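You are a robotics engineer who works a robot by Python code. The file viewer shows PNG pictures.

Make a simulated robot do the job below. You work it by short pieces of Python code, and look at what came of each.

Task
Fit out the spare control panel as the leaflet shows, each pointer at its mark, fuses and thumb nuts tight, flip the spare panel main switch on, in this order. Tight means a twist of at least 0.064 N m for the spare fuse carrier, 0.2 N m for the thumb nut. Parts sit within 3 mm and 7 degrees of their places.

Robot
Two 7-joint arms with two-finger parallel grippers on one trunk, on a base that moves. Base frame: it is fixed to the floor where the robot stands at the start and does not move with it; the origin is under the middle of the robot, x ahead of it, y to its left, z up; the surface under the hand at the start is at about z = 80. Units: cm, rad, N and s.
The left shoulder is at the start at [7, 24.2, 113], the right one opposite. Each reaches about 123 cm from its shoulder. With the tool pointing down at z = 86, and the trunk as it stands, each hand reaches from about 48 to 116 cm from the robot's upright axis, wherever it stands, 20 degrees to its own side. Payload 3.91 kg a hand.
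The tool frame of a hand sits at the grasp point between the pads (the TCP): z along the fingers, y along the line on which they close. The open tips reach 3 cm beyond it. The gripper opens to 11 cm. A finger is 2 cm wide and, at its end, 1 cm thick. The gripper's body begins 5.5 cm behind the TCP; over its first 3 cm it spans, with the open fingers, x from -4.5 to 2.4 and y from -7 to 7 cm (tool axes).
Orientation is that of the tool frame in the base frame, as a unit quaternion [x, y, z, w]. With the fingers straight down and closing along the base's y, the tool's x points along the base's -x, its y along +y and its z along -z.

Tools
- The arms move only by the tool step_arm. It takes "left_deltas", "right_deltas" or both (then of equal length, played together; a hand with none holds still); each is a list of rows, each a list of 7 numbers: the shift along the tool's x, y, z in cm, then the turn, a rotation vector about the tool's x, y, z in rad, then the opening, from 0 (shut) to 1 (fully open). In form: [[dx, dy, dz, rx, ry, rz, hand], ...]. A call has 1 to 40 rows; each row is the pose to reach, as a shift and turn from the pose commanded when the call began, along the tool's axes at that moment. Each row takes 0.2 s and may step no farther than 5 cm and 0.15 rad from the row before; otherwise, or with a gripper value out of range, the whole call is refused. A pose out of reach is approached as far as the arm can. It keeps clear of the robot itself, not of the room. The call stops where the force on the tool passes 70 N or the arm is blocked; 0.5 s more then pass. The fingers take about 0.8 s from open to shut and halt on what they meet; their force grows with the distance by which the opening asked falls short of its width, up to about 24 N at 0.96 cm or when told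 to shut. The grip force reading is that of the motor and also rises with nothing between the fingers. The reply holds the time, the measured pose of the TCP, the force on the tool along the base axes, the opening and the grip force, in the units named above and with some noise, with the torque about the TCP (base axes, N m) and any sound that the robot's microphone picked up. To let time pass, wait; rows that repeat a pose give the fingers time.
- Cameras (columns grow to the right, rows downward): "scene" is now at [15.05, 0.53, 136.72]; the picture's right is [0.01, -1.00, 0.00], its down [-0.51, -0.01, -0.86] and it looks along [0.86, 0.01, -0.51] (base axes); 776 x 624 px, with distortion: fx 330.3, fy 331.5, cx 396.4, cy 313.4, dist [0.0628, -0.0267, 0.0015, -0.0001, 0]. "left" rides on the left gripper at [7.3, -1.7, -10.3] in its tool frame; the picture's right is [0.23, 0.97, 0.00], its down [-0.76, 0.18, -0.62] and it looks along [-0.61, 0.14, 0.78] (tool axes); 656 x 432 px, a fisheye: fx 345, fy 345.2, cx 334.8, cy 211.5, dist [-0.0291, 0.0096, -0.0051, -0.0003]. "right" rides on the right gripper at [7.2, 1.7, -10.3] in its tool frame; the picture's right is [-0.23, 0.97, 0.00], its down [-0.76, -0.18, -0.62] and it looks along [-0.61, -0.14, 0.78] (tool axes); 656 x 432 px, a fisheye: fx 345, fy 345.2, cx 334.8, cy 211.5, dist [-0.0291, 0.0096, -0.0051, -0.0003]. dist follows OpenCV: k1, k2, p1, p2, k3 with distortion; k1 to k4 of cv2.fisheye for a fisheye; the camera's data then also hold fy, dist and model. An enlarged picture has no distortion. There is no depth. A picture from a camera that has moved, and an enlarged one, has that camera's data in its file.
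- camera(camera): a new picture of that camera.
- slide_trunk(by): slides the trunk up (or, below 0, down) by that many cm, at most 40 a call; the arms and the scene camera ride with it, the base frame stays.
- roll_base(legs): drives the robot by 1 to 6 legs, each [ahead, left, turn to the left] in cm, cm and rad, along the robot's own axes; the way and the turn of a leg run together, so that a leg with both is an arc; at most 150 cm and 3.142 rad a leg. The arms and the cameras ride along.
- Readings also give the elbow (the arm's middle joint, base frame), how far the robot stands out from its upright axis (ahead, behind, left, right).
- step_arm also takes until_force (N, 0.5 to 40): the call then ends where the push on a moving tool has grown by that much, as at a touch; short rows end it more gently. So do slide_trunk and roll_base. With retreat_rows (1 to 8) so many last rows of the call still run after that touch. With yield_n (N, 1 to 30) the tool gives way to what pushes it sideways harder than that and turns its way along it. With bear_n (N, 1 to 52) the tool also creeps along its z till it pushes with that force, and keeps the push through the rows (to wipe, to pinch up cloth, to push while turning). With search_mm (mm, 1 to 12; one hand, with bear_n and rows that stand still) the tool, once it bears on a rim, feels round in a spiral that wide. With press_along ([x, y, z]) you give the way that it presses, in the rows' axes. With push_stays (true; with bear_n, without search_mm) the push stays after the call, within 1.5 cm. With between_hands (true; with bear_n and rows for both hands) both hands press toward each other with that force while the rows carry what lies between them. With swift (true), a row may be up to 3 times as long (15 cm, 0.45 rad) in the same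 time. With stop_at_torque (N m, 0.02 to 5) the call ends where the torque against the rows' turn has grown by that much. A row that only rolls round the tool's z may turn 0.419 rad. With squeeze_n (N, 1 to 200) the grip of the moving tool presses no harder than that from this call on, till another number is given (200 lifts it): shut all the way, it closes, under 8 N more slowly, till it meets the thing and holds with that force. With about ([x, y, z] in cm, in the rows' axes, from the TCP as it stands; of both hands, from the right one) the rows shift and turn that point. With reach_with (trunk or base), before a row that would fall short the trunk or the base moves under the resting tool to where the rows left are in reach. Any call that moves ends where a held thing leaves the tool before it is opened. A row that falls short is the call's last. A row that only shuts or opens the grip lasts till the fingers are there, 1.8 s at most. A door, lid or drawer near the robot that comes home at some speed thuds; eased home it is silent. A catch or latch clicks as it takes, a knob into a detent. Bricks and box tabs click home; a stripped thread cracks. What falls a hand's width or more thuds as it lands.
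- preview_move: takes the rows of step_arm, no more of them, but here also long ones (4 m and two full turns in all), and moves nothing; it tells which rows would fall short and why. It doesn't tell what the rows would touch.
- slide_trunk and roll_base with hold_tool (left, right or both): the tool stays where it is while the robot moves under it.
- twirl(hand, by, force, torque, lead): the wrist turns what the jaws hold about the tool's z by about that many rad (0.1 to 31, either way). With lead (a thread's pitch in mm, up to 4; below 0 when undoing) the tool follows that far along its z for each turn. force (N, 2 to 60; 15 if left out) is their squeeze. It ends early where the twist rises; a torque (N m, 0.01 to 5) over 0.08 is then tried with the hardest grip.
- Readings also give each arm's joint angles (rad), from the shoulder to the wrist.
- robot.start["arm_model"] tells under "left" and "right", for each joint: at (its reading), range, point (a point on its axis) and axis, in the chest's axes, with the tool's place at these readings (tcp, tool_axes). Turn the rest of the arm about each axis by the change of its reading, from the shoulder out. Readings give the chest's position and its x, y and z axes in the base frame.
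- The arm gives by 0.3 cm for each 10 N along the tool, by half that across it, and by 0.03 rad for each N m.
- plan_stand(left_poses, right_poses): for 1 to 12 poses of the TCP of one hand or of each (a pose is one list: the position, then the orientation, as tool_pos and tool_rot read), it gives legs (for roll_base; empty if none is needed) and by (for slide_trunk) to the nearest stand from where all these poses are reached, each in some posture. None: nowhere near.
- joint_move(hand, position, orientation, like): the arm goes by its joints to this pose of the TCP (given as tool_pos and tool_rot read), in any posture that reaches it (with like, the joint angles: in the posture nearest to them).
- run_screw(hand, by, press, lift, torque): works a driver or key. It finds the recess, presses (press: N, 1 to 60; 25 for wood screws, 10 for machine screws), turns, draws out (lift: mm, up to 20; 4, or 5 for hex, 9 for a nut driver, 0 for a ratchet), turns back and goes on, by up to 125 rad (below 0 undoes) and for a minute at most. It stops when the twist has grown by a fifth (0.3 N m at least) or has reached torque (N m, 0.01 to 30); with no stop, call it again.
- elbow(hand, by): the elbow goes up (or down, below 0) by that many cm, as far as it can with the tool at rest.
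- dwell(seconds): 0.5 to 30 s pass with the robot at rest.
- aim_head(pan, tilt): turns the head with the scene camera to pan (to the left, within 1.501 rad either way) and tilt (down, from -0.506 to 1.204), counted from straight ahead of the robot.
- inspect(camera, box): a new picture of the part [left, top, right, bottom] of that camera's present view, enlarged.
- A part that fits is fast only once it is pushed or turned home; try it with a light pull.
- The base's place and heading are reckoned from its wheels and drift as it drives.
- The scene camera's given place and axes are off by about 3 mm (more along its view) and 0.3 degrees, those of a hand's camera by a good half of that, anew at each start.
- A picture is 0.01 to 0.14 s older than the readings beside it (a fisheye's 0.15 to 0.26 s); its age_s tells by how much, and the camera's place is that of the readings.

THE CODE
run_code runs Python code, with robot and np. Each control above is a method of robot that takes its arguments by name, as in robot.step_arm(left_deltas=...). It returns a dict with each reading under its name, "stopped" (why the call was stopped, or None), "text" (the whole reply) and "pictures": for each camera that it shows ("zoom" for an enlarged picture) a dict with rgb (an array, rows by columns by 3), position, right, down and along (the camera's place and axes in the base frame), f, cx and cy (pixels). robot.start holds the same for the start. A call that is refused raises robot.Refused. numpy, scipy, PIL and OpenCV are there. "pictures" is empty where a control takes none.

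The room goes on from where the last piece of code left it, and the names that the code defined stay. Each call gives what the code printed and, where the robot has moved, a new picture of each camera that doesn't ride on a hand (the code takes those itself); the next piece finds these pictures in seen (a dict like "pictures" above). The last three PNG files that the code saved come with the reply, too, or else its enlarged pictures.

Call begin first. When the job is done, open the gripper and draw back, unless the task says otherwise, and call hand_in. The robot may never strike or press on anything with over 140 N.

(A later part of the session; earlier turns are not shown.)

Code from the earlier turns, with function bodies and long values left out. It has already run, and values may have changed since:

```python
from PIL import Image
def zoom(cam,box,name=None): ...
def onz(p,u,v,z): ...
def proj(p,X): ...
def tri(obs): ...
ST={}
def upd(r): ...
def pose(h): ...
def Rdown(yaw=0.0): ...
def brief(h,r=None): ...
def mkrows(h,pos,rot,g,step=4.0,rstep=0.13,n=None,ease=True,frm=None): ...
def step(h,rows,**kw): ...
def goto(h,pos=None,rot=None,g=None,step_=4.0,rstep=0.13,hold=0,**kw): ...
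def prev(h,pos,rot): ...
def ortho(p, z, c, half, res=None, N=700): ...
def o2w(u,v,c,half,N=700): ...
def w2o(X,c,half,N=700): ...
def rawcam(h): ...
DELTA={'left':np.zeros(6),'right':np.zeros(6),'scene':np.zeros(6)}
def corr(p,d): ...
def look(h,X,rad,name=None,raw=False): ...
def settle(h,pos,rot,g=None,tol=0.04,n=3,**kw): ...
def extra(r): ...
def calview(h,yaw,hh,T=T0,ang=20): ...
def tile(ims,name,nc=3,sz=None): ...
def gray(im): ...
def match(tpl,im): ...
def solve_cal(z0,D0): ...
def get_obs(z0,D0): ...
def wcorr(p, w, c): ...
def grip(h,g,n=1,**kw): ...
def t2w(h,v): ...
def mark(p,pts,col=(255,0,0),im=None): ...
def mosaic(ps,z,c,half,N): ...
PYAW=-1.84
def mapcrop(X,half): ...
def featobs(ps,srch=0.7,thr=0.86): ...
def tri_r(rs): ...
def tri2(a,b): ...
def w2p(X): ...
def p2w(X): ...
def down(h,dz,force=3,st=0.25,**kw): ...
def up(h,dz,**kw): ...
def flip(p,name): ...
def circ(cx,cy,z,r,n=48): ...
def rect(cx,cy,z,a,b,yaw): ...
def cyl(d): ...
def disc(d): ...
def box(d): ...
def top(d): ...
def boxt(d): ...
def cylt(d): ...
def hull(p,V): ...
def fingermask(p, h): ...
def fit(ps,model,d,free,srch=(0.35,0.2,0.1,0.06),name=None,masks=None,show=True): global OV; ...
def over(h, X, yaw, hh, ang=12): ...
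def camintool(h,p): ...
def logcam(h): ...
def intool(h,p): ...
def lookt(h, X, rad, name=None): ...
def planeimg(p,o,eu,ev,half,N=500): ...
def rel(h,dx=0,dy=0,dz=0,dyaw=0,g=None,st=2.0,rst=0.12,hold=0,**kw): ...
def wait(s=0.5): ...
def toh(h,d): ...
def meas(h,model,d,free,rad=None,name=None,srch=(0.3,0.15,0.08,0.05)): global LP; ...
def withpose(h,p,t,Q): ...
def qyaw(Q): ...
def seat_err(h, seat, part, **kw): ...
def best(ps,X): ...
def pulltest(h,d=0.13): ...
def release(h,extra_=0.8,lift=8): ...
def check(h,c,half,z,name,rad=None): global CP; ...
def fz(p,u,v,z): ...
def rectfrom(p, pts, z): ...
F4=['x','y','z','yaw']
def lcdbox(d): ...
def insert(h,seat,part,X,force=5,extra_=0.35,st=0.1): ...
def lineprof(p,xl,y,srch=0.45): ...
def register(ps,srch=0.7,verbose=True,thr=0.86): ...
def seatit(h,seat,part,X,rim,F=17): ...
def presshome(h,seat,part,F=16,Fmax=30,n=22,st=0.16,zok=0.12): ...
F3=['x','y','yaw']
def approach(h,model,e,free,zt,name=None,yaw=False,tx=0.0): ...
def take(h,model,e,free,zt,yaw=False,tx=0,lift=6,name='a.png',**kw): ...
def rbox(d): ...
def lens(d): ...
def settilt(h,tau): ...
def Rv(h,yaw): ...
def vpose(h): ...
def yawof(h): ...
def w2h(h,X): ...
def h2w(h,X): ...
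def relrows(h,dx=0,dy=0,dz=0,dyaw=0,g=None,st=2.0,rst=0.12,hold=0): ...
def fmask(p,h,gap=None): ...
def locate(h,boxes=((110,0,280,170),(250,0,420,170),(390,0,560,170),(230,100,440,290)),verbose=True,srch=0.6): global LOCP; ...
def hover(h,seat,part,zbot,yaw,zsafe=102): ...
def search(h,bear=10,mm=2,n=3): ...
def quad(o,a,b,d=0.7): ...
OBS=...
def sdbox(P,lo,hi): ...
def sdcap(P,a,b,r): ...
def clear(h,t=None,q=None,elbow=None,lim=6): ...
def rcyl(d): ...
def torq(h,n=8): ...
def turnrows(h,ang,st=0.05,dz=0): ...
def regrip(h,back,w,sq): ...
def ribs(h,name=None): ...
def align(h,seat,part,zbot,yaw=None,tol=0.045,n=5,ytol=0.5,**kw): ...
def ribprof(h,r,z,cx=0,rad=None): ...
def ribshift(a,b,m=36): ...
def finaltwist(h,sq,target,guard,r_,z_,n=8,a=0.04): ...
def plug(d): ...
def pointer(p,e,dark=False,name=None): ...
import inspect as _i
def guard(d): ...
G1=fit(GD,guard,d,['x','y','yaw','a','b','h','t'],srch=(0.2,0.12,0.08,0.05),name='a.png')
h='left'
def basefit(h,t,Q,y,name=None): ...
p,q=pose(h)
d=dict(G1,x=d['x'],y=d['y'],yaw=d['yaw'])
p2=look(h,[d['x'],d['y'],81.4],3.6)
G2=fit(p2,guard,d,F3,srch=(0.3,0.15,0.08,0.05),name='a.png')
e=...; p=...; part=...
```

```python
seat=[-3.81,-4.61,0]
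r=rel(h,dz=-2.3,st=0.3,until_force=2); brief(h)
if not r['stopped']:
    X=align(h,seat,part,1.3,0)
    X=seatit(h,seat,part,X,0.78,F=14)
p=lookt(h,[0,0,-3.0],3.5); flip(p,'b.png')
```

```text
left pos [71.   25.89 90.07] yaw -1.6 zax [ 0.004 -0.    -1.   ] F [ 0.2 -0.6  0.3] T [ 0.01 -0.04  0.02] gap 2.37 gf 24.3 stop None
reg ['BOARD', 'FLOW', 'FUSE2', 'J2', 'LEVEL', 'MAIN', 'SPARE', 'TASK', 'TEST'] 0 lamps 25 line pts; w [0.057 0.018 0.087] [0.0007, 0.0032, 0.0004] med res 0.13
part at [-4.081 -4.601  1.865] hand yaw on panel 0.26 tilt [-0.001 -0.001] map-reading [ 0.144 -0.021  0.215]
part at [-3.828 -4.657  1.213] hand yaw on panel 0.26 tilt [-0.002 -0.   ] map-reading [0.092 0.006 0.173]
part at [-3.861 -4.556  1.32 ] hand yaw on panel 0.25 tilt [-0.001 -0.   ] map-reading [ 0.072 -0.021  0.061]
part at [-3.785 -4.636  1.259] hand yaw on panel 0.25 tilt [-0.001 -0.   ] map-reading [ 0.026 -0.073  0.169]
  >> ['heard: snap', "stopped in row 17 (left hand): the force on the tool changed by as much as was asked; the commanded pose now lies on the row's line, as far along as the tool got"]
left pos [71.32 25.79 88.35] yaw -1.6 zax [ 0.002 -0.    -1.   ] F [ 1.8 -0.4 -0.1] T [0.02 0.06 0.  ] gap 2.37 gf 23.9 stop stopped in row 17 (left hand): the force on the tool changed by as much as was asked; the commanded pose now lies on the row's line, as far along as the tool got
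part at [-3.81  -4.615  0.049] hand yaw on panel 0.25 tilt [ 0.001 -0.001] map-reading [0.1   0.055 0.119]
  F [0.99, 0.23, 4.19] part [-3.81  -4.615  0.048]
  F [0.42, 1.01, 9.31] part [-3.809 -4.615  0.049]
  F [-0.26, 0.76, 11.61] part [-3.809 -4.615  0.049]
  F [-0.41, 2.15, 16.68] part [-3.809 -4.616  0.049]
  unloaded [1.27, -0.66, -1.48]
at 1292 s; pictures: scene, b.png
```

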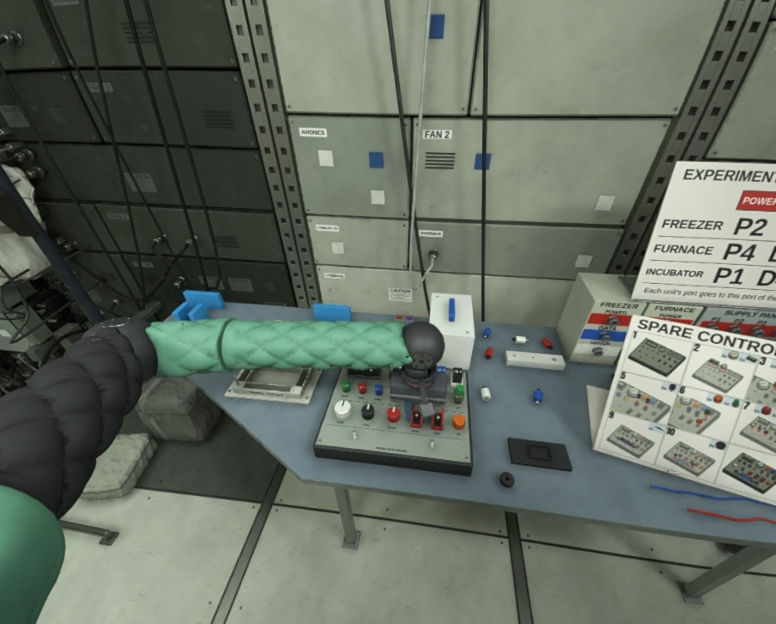

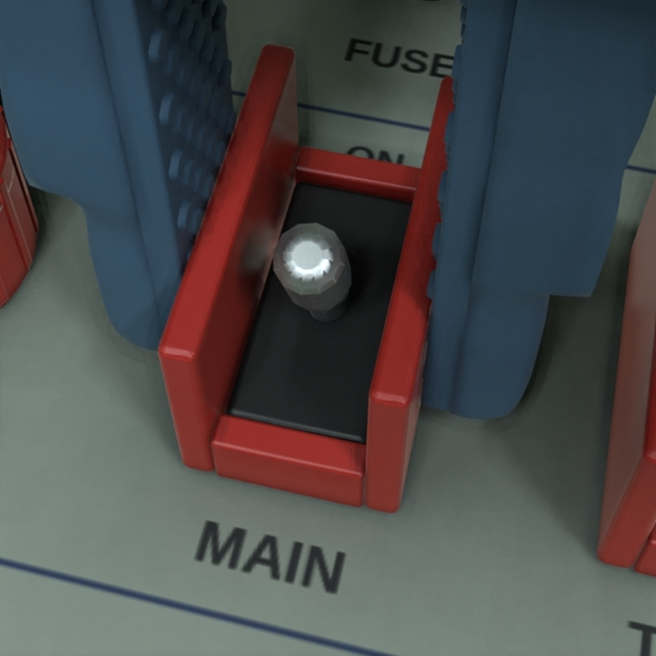

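```python
release(h,0.7,8); brief(h)
ims=[check(h,(-3.8,-7),5,0.5,None)]
SP={}
for y in (-8.23,8.2):
    SP[y]=[]
    for dx,dy in ((3,0),(-1,4*np.sign(-y))):
        X=p2w([-9.5+dx,y+dy,10]); goto(h,X,Rdown(PYAW),g=7/11); wait()
        t,Q=locate(h,verbose=False); p=withpose(h,lookt(h,Q.inv().apply(p2w([-9.5,y,1.1])-t),2.0),t,Q); SP[y].append(p)
tile([p['rgb'][::-1,::-1] for y in SP for p in SP[y]],'a.png',nc=2)
Image.fromarray(ims[0]).save('b.png')
p=zoom('scene',[600,400,776,520],'c.png')
```

```text
left pos [71.32 25.81 96.37] yaw -1.5 zax [-0.002  0.    -1.   ] F [-0.1  1.1  0.2] T [ 0.01 -0.02 -0.01] gap 3.07 gf 0.1 stop None
at 1302 s; pictures: scene, a.png, b.png, c.png
```

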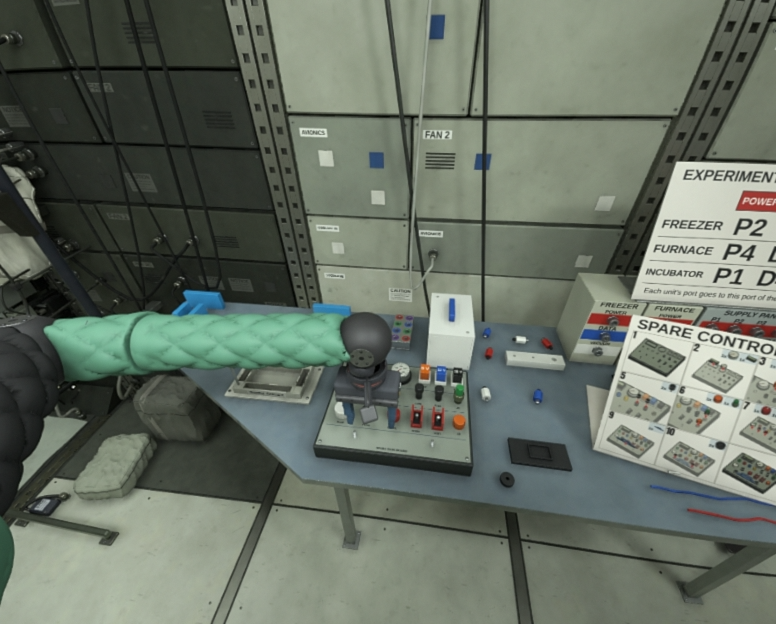

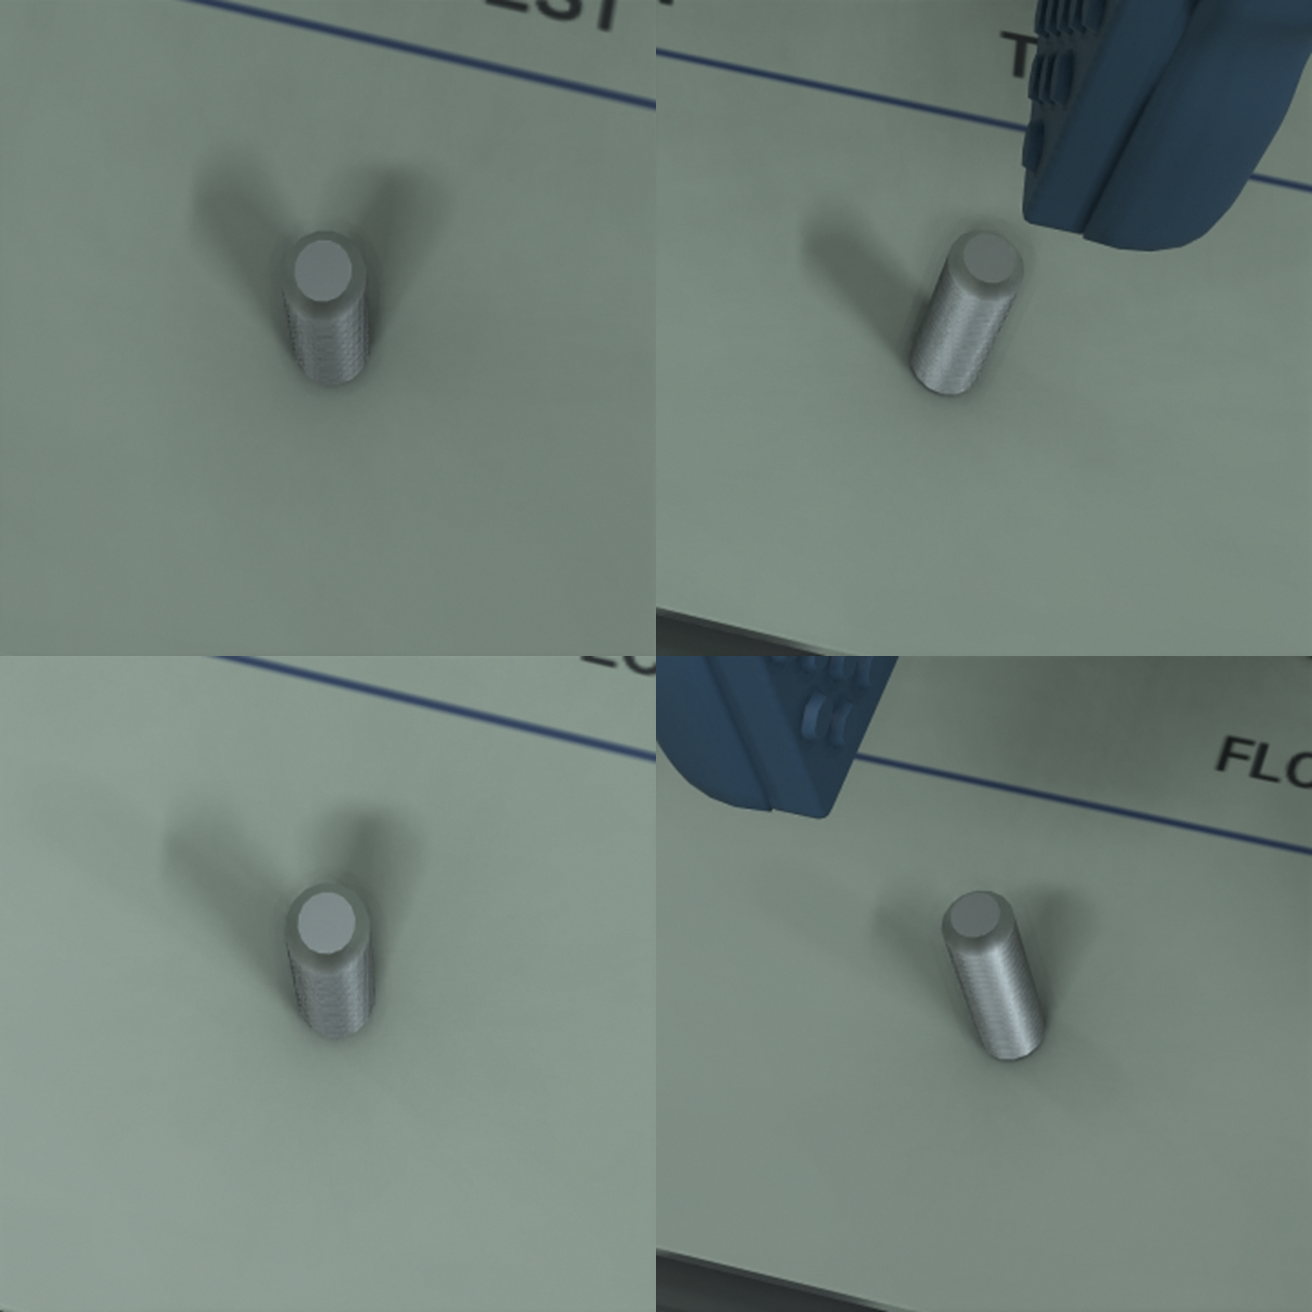

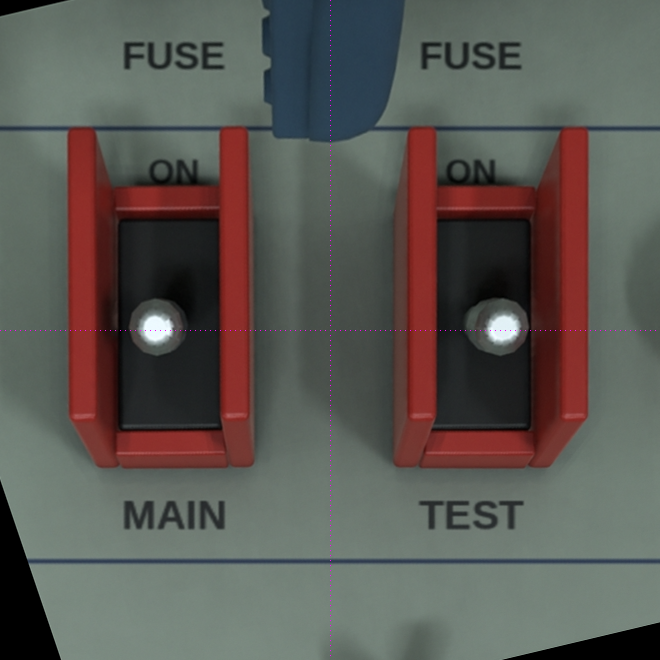

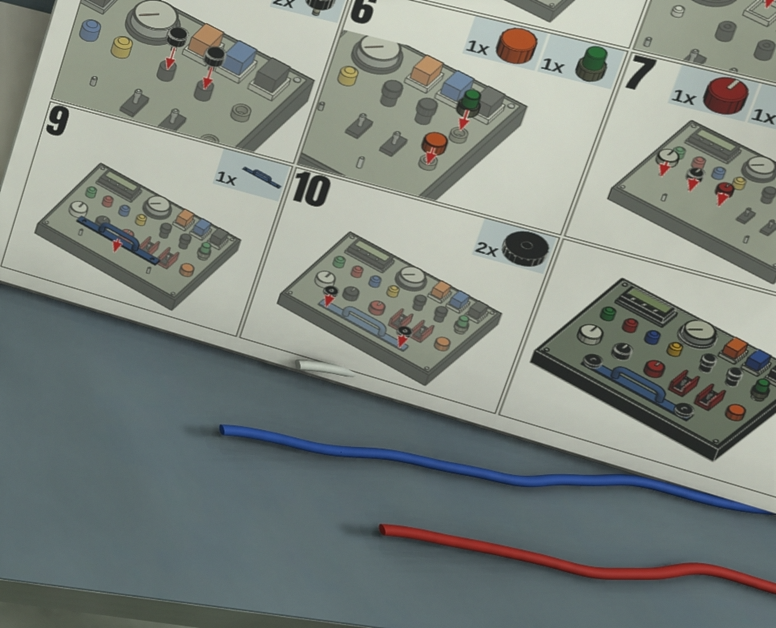

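```python
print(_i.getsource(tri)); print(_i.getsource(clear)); print(OBS)
def ftri(obs): 
    A=np.zeros((3,3));b=np.zeros(3)
    for p,(u,v) in obs:
        H,W=p['rgb'].shape[:2]; d=onz(p,W-1-u,H-1-v,0)-p['position']; d/=np.linalg.norm(d); M=np.eye(3)-np.outer(d,d); A+=M; b+=M@p['position']
    return np.linalg.solve(A,b)
print(w2p(ftri([(SP[-8.23][0],(323,270)),(SP[-8.23][1],(333,257))])))
print(w2p(ftri([(SP[8.2][0],(326,266)),(SP[8.2][1],(319,258))])))
for y in SP:
    X=p2w([-9.5,y,0]); d=fit(SP[y],rcyl,dict(x=X[0],y=X[1],z=X[2],r=0.3,h=2.2,rr=0.1),['x','y','r','h'],srch=(0.1,0.06,0.04),name='a.png'); print(w2p([d['x'],d['y'],d['z']]))
print({k:v for k,v in ST.items() if 'chest' in k or 'elbow' in k or 'base' in k or 'stands' in k or 'joint' in k})
```

```text
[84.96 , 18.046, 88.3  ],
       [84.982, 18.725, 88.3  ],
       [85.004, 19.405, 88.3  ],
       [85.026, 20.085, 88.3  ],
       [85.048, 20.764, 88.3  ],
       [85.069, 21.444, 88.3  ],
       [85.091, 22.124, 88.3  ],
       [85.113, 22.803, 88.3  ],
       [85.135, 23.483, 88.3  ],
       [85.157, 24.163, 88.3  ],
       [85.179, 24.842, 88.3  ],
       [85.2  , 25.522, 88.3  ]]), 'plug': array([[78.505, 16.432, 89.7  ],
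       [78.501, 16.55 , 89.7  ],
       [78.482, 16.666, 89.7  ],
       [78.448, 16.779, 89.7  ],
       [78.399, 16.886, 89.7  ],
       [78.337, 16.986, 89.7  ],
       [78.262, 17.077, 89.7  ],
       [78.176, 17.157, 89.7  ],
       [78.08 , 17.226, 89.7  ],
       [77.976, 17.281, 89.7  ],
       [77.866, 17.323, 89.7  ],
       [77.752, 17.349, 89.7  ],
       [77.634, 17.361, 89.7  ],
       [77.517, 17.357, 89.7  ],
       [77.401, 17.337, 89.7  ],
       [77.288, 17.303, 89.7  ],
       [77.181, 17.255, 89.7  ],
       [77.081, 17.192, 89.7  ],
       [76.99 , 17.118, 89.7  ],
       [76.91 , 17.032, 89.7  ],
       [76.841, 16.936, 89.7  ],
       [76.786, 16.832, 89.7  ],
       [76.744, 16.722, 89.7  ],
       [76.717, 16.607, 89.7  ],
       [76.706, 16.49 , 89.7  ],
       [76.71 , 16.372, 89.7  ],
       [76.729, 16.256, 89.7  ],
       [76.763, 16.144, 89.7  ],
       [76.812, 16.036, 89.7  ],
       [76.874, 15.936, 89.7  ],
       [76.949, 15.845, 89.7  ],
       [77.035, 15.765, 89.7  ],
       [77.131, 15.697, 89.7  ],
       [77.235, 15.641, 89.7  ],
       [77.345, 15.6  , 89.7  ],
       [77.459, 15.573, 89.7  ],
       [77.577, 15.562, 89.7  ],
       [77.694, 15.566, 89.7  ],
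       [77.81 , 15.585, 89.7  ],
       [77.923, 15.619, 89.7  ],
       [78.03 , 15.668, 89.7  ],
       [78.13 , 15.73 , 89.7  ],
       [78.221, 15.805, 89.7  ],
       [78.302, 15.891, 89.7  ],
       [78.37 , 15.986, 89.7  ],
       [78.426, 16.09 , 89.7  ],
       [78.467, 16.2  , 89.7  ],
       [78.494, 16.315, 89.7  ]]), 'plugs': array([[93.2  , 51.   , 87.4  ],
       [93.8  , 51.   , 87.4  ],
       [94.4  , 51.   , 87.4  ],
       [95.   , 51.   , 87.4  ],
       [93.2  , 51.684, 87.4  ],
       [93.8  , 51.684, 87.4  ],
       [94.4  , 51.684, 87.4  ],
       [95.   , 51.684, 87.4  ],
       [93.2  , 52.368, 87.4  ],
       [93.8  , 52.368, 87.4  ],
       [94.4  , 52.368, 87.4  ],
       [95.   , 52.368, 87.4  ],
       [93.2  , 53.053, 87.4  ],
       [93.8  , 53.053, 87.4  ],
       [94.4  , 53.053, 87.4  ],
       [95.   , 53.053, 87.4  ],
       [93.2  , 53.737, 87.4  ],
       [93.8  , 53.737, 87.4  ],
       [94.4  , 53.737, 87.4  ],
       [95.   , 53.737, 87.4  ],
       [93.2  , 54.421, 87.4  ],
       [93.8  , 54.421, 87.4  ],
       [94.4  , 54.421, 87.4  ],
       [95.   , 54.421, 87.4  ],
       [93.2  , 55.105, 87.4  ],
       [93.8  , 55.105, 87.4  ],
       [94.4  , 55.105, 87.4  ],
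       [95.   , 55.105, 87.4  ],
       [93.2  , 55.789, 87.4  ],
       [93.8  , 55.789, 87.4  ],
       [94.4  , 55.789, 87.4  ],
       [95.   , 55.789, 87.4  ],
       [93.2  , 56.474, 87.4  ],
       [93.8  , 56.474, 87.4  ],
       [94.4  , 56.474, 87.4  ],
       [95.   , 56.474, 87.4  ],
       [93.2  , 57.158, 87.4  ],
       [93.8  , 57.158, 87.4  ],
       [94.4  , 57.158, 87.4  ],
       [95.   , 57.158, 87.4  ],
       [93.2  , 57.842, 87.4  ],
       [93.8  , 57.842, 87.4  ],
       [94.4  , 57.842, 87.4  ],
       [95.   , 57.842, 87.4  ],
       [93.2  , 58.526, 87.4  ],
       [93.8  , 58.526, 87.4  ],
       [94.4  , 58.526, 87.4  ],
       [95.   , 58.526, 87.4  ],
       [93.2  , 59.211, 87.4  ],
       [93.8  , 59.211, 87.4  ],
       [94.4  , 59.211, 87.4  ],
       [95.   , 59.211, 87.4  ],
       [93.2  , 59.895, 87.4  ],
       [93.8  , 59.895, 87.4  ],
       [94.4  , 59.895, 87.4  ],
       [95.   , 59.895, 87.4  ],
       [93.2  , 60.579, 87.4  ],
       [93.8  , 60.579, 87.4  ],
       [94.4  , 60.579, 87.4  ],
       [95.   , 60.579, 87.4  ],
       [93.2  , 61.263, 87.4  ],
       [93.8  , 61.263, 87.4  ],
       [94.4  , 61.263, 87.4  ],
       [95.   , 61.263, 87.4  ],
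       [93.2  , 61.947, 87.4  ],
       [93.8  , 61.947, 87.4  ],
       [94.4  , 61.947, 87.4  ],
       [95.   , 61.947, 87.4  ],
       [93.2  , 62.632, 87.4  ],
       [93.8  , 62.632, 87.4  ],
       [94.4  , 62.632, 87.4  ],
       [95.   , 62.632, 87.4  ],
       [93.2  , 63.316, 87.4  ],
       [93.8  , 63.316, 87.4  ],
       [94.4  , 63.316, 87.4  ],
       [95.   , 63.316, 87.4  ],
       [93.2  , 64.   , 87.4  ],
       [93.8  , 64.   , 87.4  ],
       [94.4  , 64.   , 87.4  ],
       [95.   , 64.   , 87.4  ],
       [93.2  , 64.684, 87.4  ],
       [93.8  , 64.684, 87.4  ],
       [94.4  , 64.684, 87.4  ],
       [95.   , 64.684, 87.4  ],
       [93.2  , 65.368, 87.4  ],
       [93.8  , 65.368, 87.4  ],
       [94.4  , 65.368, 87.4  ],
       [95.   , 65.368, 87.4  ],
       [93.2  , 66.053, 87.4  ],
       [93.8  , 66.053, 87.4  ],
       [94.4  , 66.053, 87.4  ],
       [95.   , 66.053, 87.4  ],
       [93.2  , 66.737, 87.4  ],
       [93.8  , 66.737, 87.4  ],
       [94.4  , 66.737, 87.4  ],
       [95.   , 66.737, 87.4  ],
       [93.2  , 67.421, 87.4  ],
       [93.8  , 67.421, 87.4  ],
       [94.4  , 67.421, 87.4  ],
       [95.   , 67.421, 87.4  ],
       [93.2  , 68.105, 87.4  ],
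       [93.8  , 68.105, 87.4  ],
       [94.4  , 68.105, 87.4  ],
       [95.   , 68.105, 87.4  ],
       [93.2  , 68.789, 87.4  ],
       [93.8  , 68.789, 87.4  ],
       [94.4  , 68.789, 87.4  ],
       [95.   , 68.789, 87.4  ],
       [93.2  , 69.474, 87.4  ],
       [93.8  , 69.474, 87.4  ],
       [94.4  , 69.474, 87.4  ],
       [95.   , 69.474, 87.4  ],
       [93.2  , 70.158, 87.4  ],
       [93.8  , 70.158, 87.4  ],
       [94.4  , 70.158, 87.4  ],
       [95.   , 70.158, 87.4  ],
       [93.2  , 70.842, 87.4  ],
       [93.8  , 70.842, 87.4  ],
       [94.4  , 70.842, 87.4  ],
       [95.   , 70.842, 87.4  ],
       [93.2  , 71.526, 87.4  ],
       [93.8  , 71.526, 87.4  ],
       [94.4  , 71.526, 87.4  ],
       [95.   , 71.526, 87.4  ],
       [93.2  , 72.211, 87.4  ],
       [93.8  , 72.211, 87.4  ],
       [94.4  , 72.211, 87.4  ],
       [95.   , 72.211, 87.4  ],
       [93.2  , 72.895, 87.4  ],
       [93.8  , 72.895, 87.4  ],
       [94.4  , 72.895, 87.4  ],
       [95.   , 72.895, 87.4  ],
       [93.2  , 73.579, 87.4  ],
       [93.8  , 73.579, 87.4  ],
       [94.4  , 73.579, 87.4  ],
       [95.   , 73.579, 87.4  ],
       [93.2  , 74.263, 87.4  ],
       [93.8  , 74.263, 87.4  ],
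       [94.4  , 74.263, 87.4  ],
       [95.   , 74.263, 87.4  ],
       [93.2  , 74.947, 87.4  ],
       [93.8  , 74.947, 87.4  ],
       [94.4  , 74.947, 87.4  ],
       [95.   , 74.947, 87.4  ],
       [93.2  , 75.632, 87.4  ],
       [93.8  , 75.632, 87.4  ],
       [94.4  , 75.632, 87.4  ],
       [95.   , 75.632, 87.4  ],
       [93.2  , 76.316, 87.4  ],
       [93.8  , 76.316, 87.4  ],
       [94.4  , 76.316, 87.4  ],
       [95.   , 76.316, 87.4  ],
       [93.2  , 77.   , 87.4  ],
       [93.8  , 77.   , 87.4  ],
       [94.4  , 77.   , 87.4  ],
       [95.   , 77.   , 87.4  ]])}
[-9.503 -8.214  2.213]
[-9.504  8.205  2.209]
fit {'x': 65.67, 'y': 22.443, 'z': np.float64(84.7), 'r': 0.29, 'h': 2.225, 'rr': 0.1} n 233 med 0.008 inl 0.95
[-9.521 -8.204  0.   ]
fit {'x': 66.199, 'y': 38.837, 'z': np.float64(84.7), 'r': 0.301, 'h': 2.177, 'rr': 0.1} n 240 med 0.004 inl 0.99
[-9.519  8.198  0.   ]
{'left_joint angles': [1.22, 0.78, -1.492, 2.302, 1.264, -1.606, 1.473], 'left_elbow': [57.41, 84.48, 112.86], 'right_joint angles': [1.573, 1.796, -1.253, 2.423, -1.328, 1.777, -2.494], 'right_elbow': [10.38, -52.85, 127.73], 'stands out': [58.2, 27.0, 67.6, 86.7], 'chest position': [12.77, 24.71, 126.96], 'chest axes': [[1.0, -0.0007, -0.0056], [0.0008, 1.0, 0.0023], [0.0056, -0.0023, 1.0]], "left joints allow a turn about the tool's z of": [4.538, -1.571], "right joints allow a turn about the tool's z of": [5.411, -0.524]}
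at 1302 s; pictures: a.png
```

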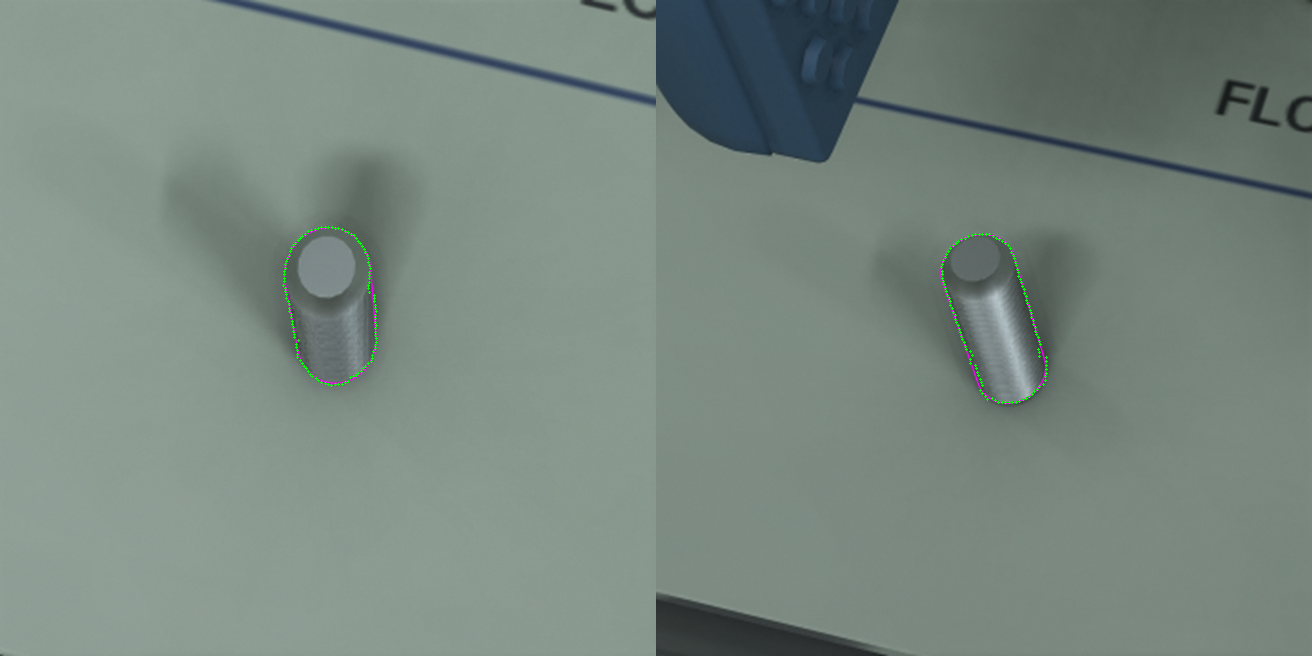

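```python
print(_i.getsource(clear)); print({k:(v.min(0).round(1),v.max(0).round(1)) for k,v in OBS.items()})
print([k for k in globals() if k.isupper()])
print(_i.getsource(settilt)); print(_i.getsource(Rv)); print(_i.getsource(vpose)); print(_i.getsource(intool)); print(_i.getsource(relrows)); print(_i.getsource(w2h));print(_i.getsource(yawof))
print(robot.start['arm_model']['left'])
```

```text
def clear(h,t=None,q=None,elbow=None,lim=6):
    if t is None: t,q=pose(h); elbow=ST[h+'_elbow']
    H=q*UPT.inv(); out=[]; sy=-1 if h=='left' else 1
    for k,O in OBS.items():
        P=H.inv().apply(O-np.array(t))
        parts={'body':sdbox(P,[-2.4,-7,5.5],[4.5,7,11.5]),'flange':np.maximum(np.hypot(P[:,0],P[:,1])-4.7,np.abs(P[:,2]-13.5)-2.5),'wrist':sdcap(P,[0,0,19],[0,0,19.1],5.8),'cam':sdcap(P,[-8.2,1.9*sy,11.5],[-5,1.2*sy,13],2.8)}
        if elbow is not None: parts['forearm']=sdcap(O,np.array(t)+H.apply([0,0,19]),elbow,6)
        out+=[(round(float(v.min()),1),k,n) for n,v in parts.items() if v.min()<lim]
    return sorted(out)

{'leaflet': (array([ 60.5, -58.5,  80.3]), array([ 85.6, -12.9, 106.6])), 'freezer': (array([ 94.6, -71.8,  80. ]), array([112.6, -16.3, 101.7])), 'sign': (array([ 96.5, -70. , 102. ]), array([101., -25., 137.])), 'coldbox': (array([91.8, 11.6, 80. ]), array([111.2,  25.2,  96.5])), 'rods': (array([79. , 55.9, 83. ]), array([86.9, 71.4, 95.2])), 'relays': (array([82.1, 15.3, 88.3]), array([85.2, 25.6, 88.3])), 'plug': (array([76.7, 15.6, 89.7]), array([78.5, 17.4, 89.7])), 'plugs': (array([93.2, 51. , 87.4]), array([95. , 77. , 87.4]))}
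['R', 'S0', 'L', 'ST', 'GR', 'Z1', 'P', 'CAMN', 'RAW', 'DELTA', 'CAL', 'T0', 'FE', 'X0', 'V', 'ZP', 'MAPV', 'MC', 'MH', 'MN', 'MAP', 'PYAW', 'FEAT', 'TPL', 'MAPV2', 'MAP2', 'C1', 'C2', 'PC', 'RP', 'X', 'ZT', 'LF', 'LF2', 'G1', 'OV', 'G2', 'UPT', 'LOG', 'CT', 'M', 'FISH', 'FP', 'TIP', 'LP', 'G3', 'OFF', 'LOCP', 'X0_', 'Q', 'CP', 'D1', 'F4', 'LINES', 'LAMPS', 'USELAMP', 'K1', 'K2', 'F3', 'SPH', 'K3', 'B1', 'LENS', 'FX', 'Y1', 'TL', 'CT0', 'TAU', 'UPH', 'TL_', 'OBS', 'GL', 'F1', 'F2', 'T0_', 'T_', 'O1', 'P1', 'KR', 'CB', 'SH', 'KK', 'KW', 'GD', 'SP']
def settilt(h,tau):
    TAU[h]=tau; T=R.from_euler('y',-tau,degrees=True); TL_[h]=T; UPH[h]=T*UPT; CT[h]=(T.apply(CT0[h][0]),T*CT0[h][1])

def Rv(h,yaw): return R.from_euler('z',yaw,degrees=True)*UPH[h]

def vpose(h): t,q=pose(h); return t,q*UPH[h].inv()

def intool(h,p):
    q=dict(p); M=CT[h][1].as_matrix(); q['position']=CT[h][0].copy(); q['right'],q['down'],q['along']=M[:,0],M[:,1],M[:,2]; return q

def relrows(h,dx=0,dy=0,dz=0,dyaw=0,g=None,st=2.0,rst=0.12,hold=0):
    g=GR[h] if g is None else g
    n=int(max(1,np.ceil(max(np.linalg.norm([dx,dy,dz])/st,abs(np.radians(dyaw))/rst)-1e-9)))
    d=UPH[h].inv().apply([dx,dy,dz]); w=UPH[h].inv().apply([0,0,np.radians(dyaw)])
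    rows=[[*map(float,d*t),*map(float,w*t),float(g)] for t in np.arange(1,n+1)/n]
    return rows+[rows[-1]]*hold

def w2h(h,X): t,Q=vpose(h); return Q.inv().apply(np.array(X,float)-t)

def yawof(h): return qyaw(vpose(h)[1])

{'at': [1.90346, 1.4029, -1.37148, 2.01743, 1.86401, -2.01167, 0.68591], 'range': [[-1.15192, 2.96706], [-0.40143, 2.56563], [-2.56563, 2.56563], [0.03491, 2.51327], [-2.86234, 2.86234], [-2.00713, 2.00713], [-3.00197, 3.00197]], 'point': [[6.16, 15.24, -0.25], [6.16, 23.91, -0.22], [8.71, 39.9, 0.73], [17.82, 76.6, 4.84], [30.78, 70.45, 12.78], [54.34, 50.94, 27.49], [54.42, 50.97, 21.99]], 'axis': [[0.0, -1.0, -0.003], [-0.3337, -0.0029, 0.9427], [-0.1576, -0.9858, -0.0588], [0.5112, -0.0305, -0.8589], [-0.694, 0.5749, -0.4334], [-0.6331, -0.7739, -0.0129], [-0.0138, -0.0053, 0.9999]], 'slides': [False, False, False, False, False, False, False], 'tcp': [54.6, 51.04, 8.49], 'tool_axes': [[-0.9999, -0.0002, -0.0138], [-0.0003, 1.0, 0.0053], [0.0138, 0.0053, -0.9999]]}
at 1302 s; pictures: none, as the robot has not moved
```

```python
h='left'
p,q=pose(h); goto(h,[p[0],p[1],108],q,g=0.3)
print(prev(h,[91,-4,108],Rdown(-90))['text'])
goto(h,[80,15,110],Rdown(-50)); print(clear(h)); goto(h,[91,-4,109],Rdown(-90),until_force=10); wait(); brief(h); print(clear(h), ST['left_elbow'])
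H1=corr(robot.camera(camera=h)['pictures'][h],DELTA[h]); flip(H1,'a.png')
H1z=look(h,[92.9,-34.6,82],11); flip(H1z,'b.png')
H1w=look(h,[85,-36,85],28); flip(H1w,'c.png')
```

```text
every row is in reach
every row is in reach
[]
left pos [ 91.04  -4.24 108.94] yaw -90.3 zax [-0.004 -0.004 -1.   ] F [-0.2 -0.6  0.1] T [0.01 0.02 0.02] gap 3.23 gf 0.0 stop None
[] [72.98, 43.07, 123.21]
at 1316 s; pictures: scene, a.png, b.png, c.png
```

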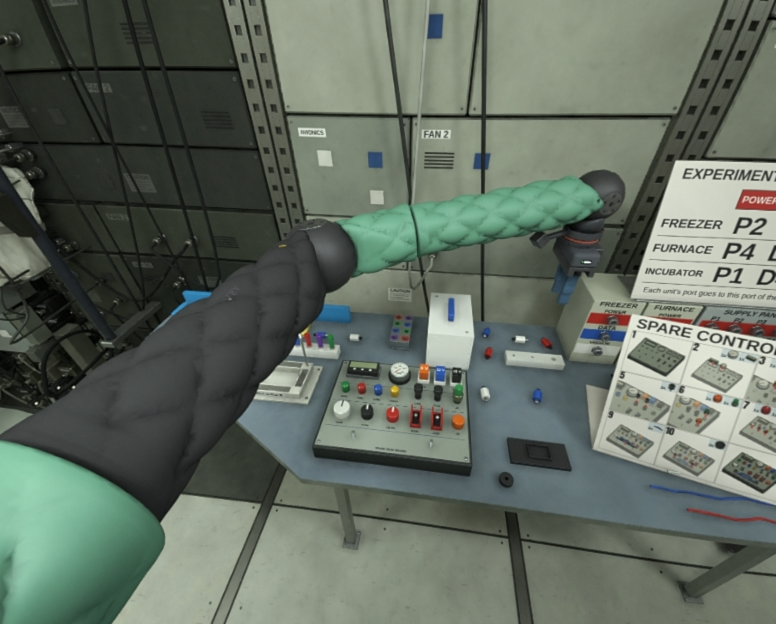

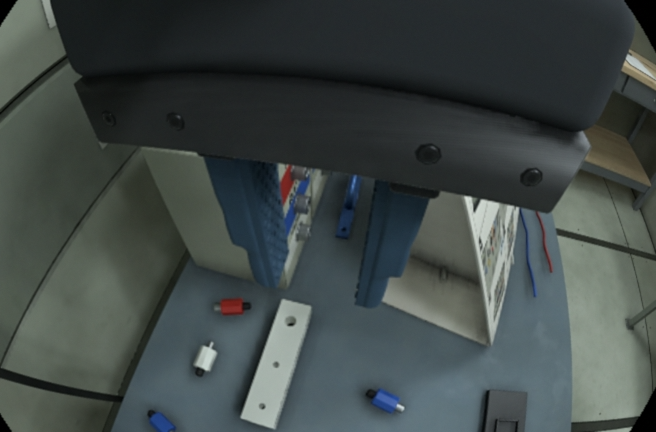

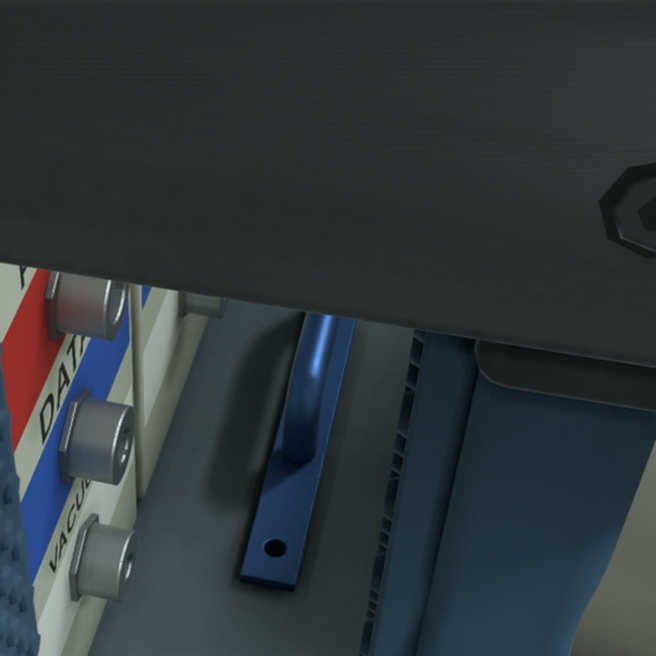

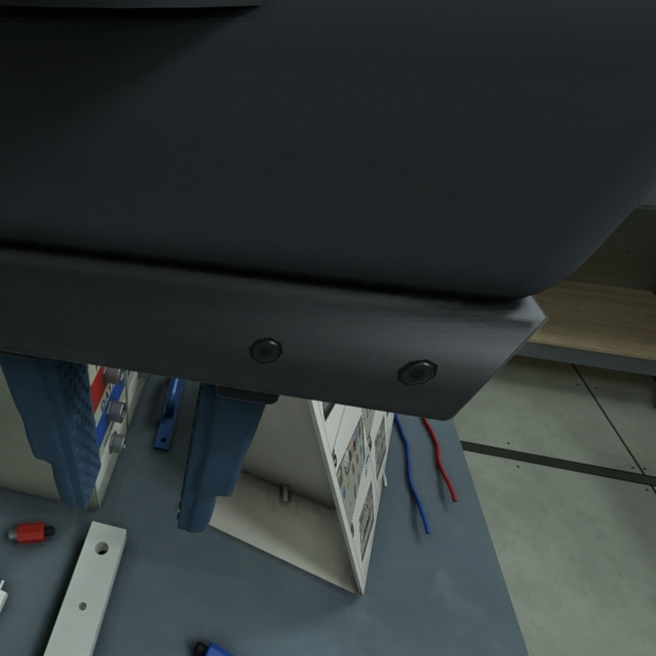

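```python
settilt(h,30)
print(prev(h,[90,-9,110],Rv(h,-95))['text'])
goto(h,[90,-9,110],Rv(h,-95),g=1.0,until_force=10); wait(); brief(h); print(clear(h), ST['left_elbow'])
H2=corr(robot.camera(camera=h)['pictures'][h],DELTA[h]); flip(H2,'a.png')
H2z=look(h,[92.9,-34.6,82],9); flip(H2z,'b.png')
H2w=look(h,[86,-40,85],24); flip(H2w,'c.png')
```

```text
every row is in reach
every row is in reach
left pos [ 89.99  -8.8  110.01] yaw -94.6 zax [-0.035 -0.495 -0.868] F [ 0.4 -0.2  0.5] T [-0.02 -0.02  0.02] gap 11.01 gf 0.1 stop None
[] [72.35, 46.76, 116.06]
at 1319 s; pictures: scene, a.png, b.png, c.png
```

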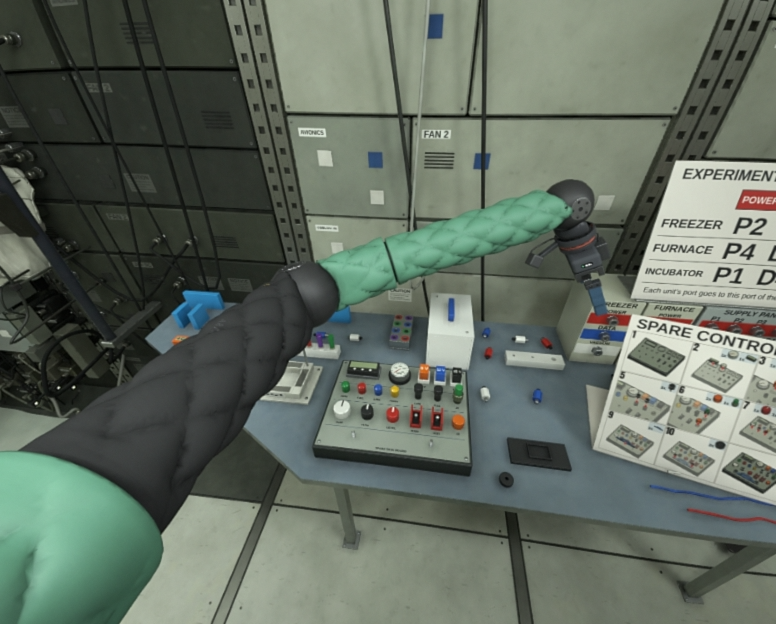

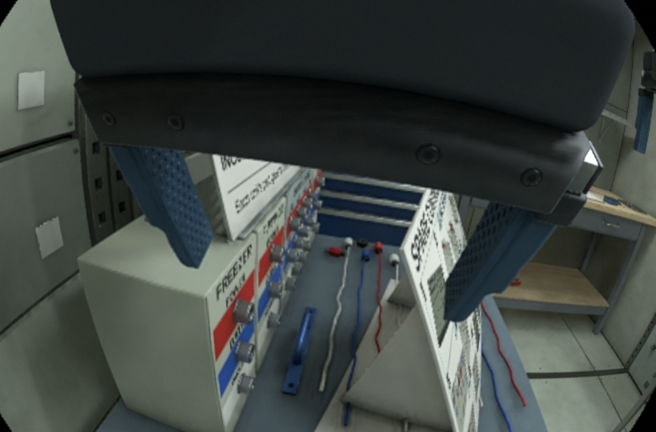

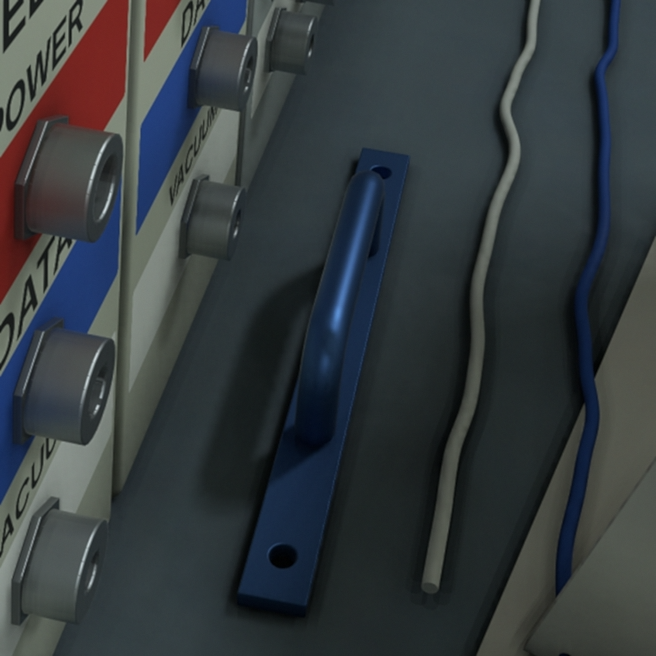

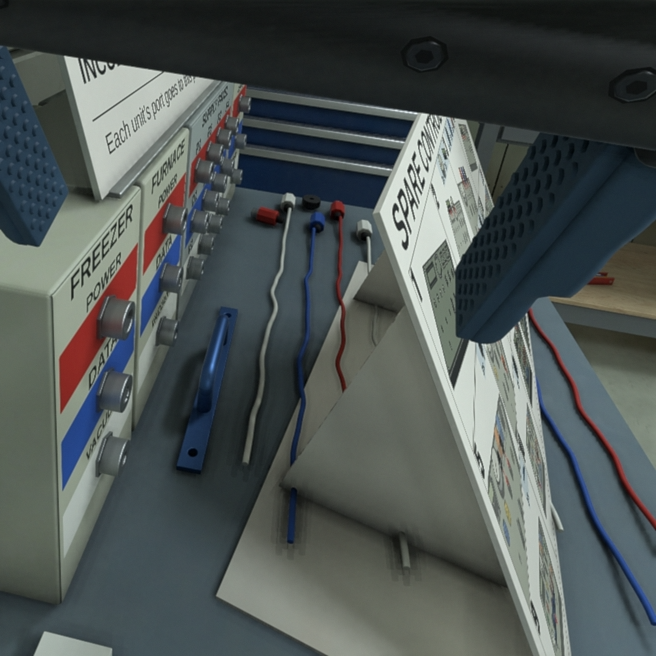

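```python
settilt(h,45)
print(prev(h,[92,-7,97],Rv(h,-92))['text']); print(clear(h,[92,-7,97],Rv(h,-92),ST['left_elbow'],lim=8))
goto(h,[91,-3,106],Rv(h,-92),until_force=10); print(ST['left_elbow'],clear(h))
goto(h,[92,-7,99],Rv(h,-92),until_force=10); wait(); brief(h); print(clear(h), ST['left_elbow'])
H3=corr(robot.camera(camera=h)['pictures'][h],DELTA[h]); flip(H3,'a.png')
H3z=look(h,[92.9,-34.6,82],7); flip(H3z,'b.png')
H3w=look(h,[88,-40,89],24); flip(H3w,'c.png')
```

```text
every row is in reach
every row is in reach
[(5.1, 'coldbox', 'cam')]
[69.64, 54.97, 107.95] []
left pos [92.1  -7.16 99.06] yaw -92.0 zax [-0.024 -0.709 -0.705] F [ 0.7 -0.1  0.1] T [0.   0.   0.01] gap 11.01 gf 0.0 stop None
[] [68.9, 50.55, 105.33]
at 1326 s; pictures: scene, a.png, b.png, c.png
```

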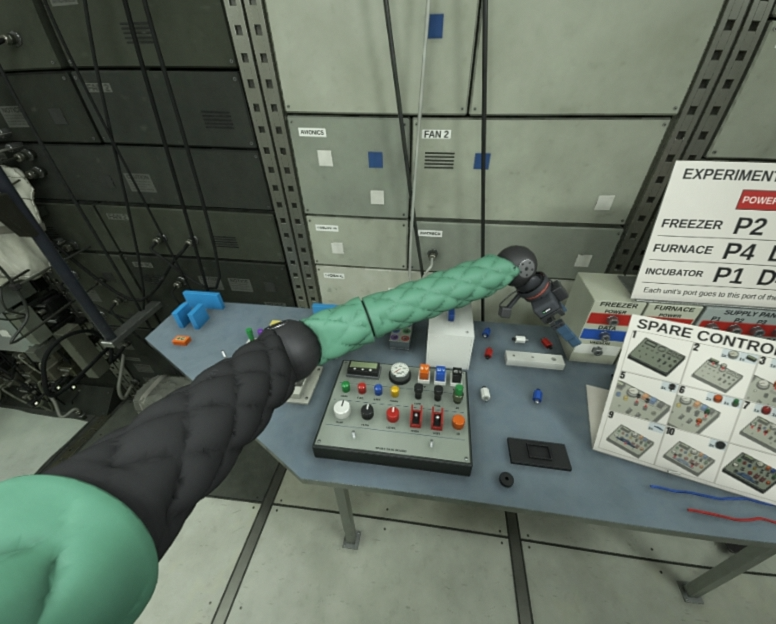

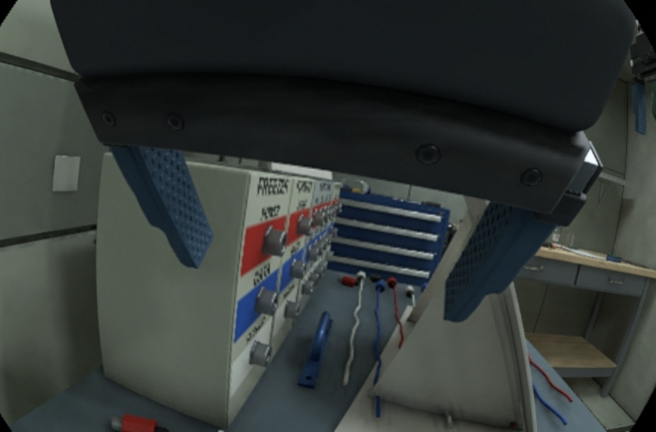

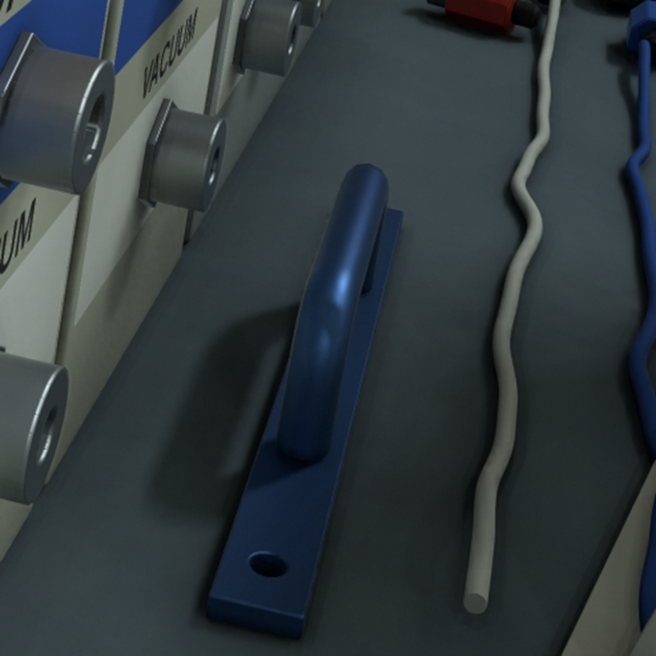

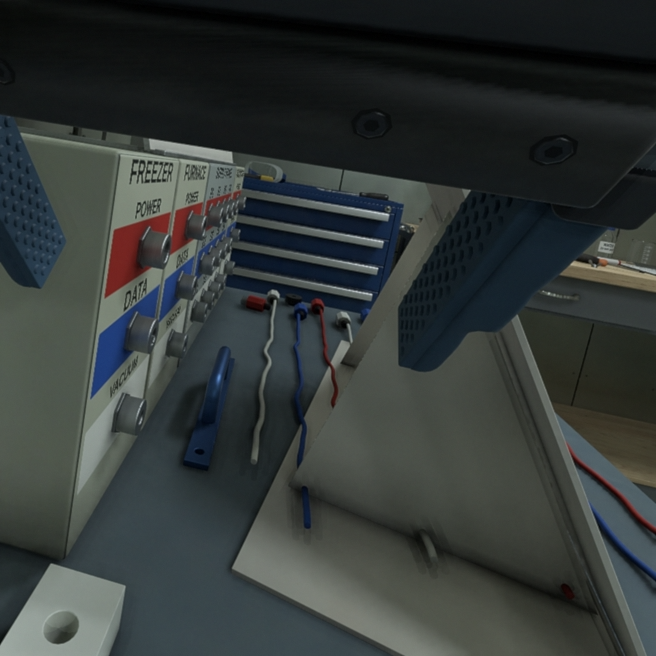

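```python
goto(h,[91,-3,108],Rv(h,-92),until_force=10)
def T2(n,a,b,pa=H2w,pb=H3w):
    X=ftri([(pa,a),(pb,b)]); res=[np.linalg.norm(np.array([655,655])-proj(p,X)-q) for p,q in((pa,a),(pb,b))]; print(n,X.round(2),np.round(res,1)); return X
T2('hole',(283,555),(268,564),H2z,H3z); T2('strap tl',(238,593),(208,598),H2z,H3z); T2('strap tr',(308,602),(304,617),H2z,H3z); T2('strap br',(307,615),(301,638),H2z,H3z); T2('far tr',(409,155),(403,211),H2z,H3z)
T2('post base front',(314,444),(304,463),H2z,H3z)
for z in (80.6,80.7): print(z,fz(H2z,283,555,z),fz(H2z,381,172,z))
T2('box top corner',(55,293),(122,153)); T2('box bottom corner',(60,601),(65,557)); T2('box1 top far',(138,186),(179,159)); T2('box2 top far',(188,127),(209,165))
T2('sock power',(126,317),(164,250)); T2('sock data',(125,391),(152,333)); T2('sock vac',(123,457),(140,416)); T2('sock2 vac',(175,332),(185,343)); T2('sock2 pow',(183,219),(203,226))
T2('plate corner',(217,596),(233,568)); T2('rib foot',(282,484),(291,483)); T2('rib2 foot',(355,298),(341,362)); T2('plate far corner',(361,262),(342,341)); T2('white lead end',(246,463),(254,461))
T2('nut',(311,200),(294,297)); T2('red plug',(268,214),(256,302)); T2('white plug',(289,200),(273,295));T2('red plug2',(338,208),(318,305)); T2('blue plug',(318,220),(301,311)); T2('white2',(364,229),(344,319))
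print('sign bottom-left',fz(H2w,98,198,101.9),'sign stand',fz(H2w,113,196,101.7), 'sign bottom',fz(H2w,220,84,101.9))
```

```text
hole [ 92.76 -26.17  80.79] [0.4 0.5]
strap tl [ 93.65 -24.93  80.69] [0.3 0.4]
strap tr [ 91.87 -25.06  80.66] [0.1 0.2]
strap br [ 91.85 -24.98  80.3 ] [0.1 0.1]
far tr [ 91.76 -43.65  80.81] [0.6 0.8]
post base front [ 92.63 -29.99  80.69] [1.4 1.9]
80.6 [ 92.785 -26.329  80.6  ] [ 92.655 -42.693  80.6  ]
80.7 [ 92.775 -26.246  80.7  ] [ 92.645 -42.562  80.7  ]
box top corner [ 97.83 -15.6  100.99] [0.6 0.6]
box bottom corner [ 97.89 -15.45  80.55] [1.3 1.4]
box1 top far [ 97.6  -26.71 101.07] [1.9 1.7]
box2 top far [ 97.3  -39.45 100.87] [1.4 1.2]
sock power [ 96.46 -21.26  95.75] [1.1 1. ]
sock data [ 96.33 -20.99  90.76] [0.4 0.4]
sock vac [ 96.3  -20.97  85.51] [0.6 0.6]
sock2 vac [ 95.85 -32.54  85.85] [0.6 0.6]
sock2 pow [ 95.99 -33.01  95.88] [0.5 0.5]
plate corner [ 89.39 -17.18  80.71] [0.1 0.2]
rib foot [ 86.12 -24.87  80.86] [0.3 0.3]
rib2 foot [ 79.43 -49.13  80.67] [0.5 0.5]
plate far corner [ 78.09 -57.53  80.38] [0.6 0.5]
white lead end [ 88.79 -25.59  81.35] [0. 0.]
nut [ 84.49 -70.54  81.73] [0.6 0.6]
red plug [ 90.37 -64.83  81.31] [0.2 0.2]
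white plug [ 87.78 -69.78  81.58] [0.2 0.2]
red plug2 [ 80.5  -70.2   81.27] [0.4 0.4]
blue plug [ 83.39 -66.07  80.93] [0.4 0.3]
white2 [ 77.23 -64.34  81.49] [0.6 0.6]
sign bottom-left [ 98.755 -22.841 101.9  ] sign stand [ 98.234 -23.72  101.7  ] sign bottom [ 96.749 -51.086 101.9  ]
at 1331 s; pictures: scene
```

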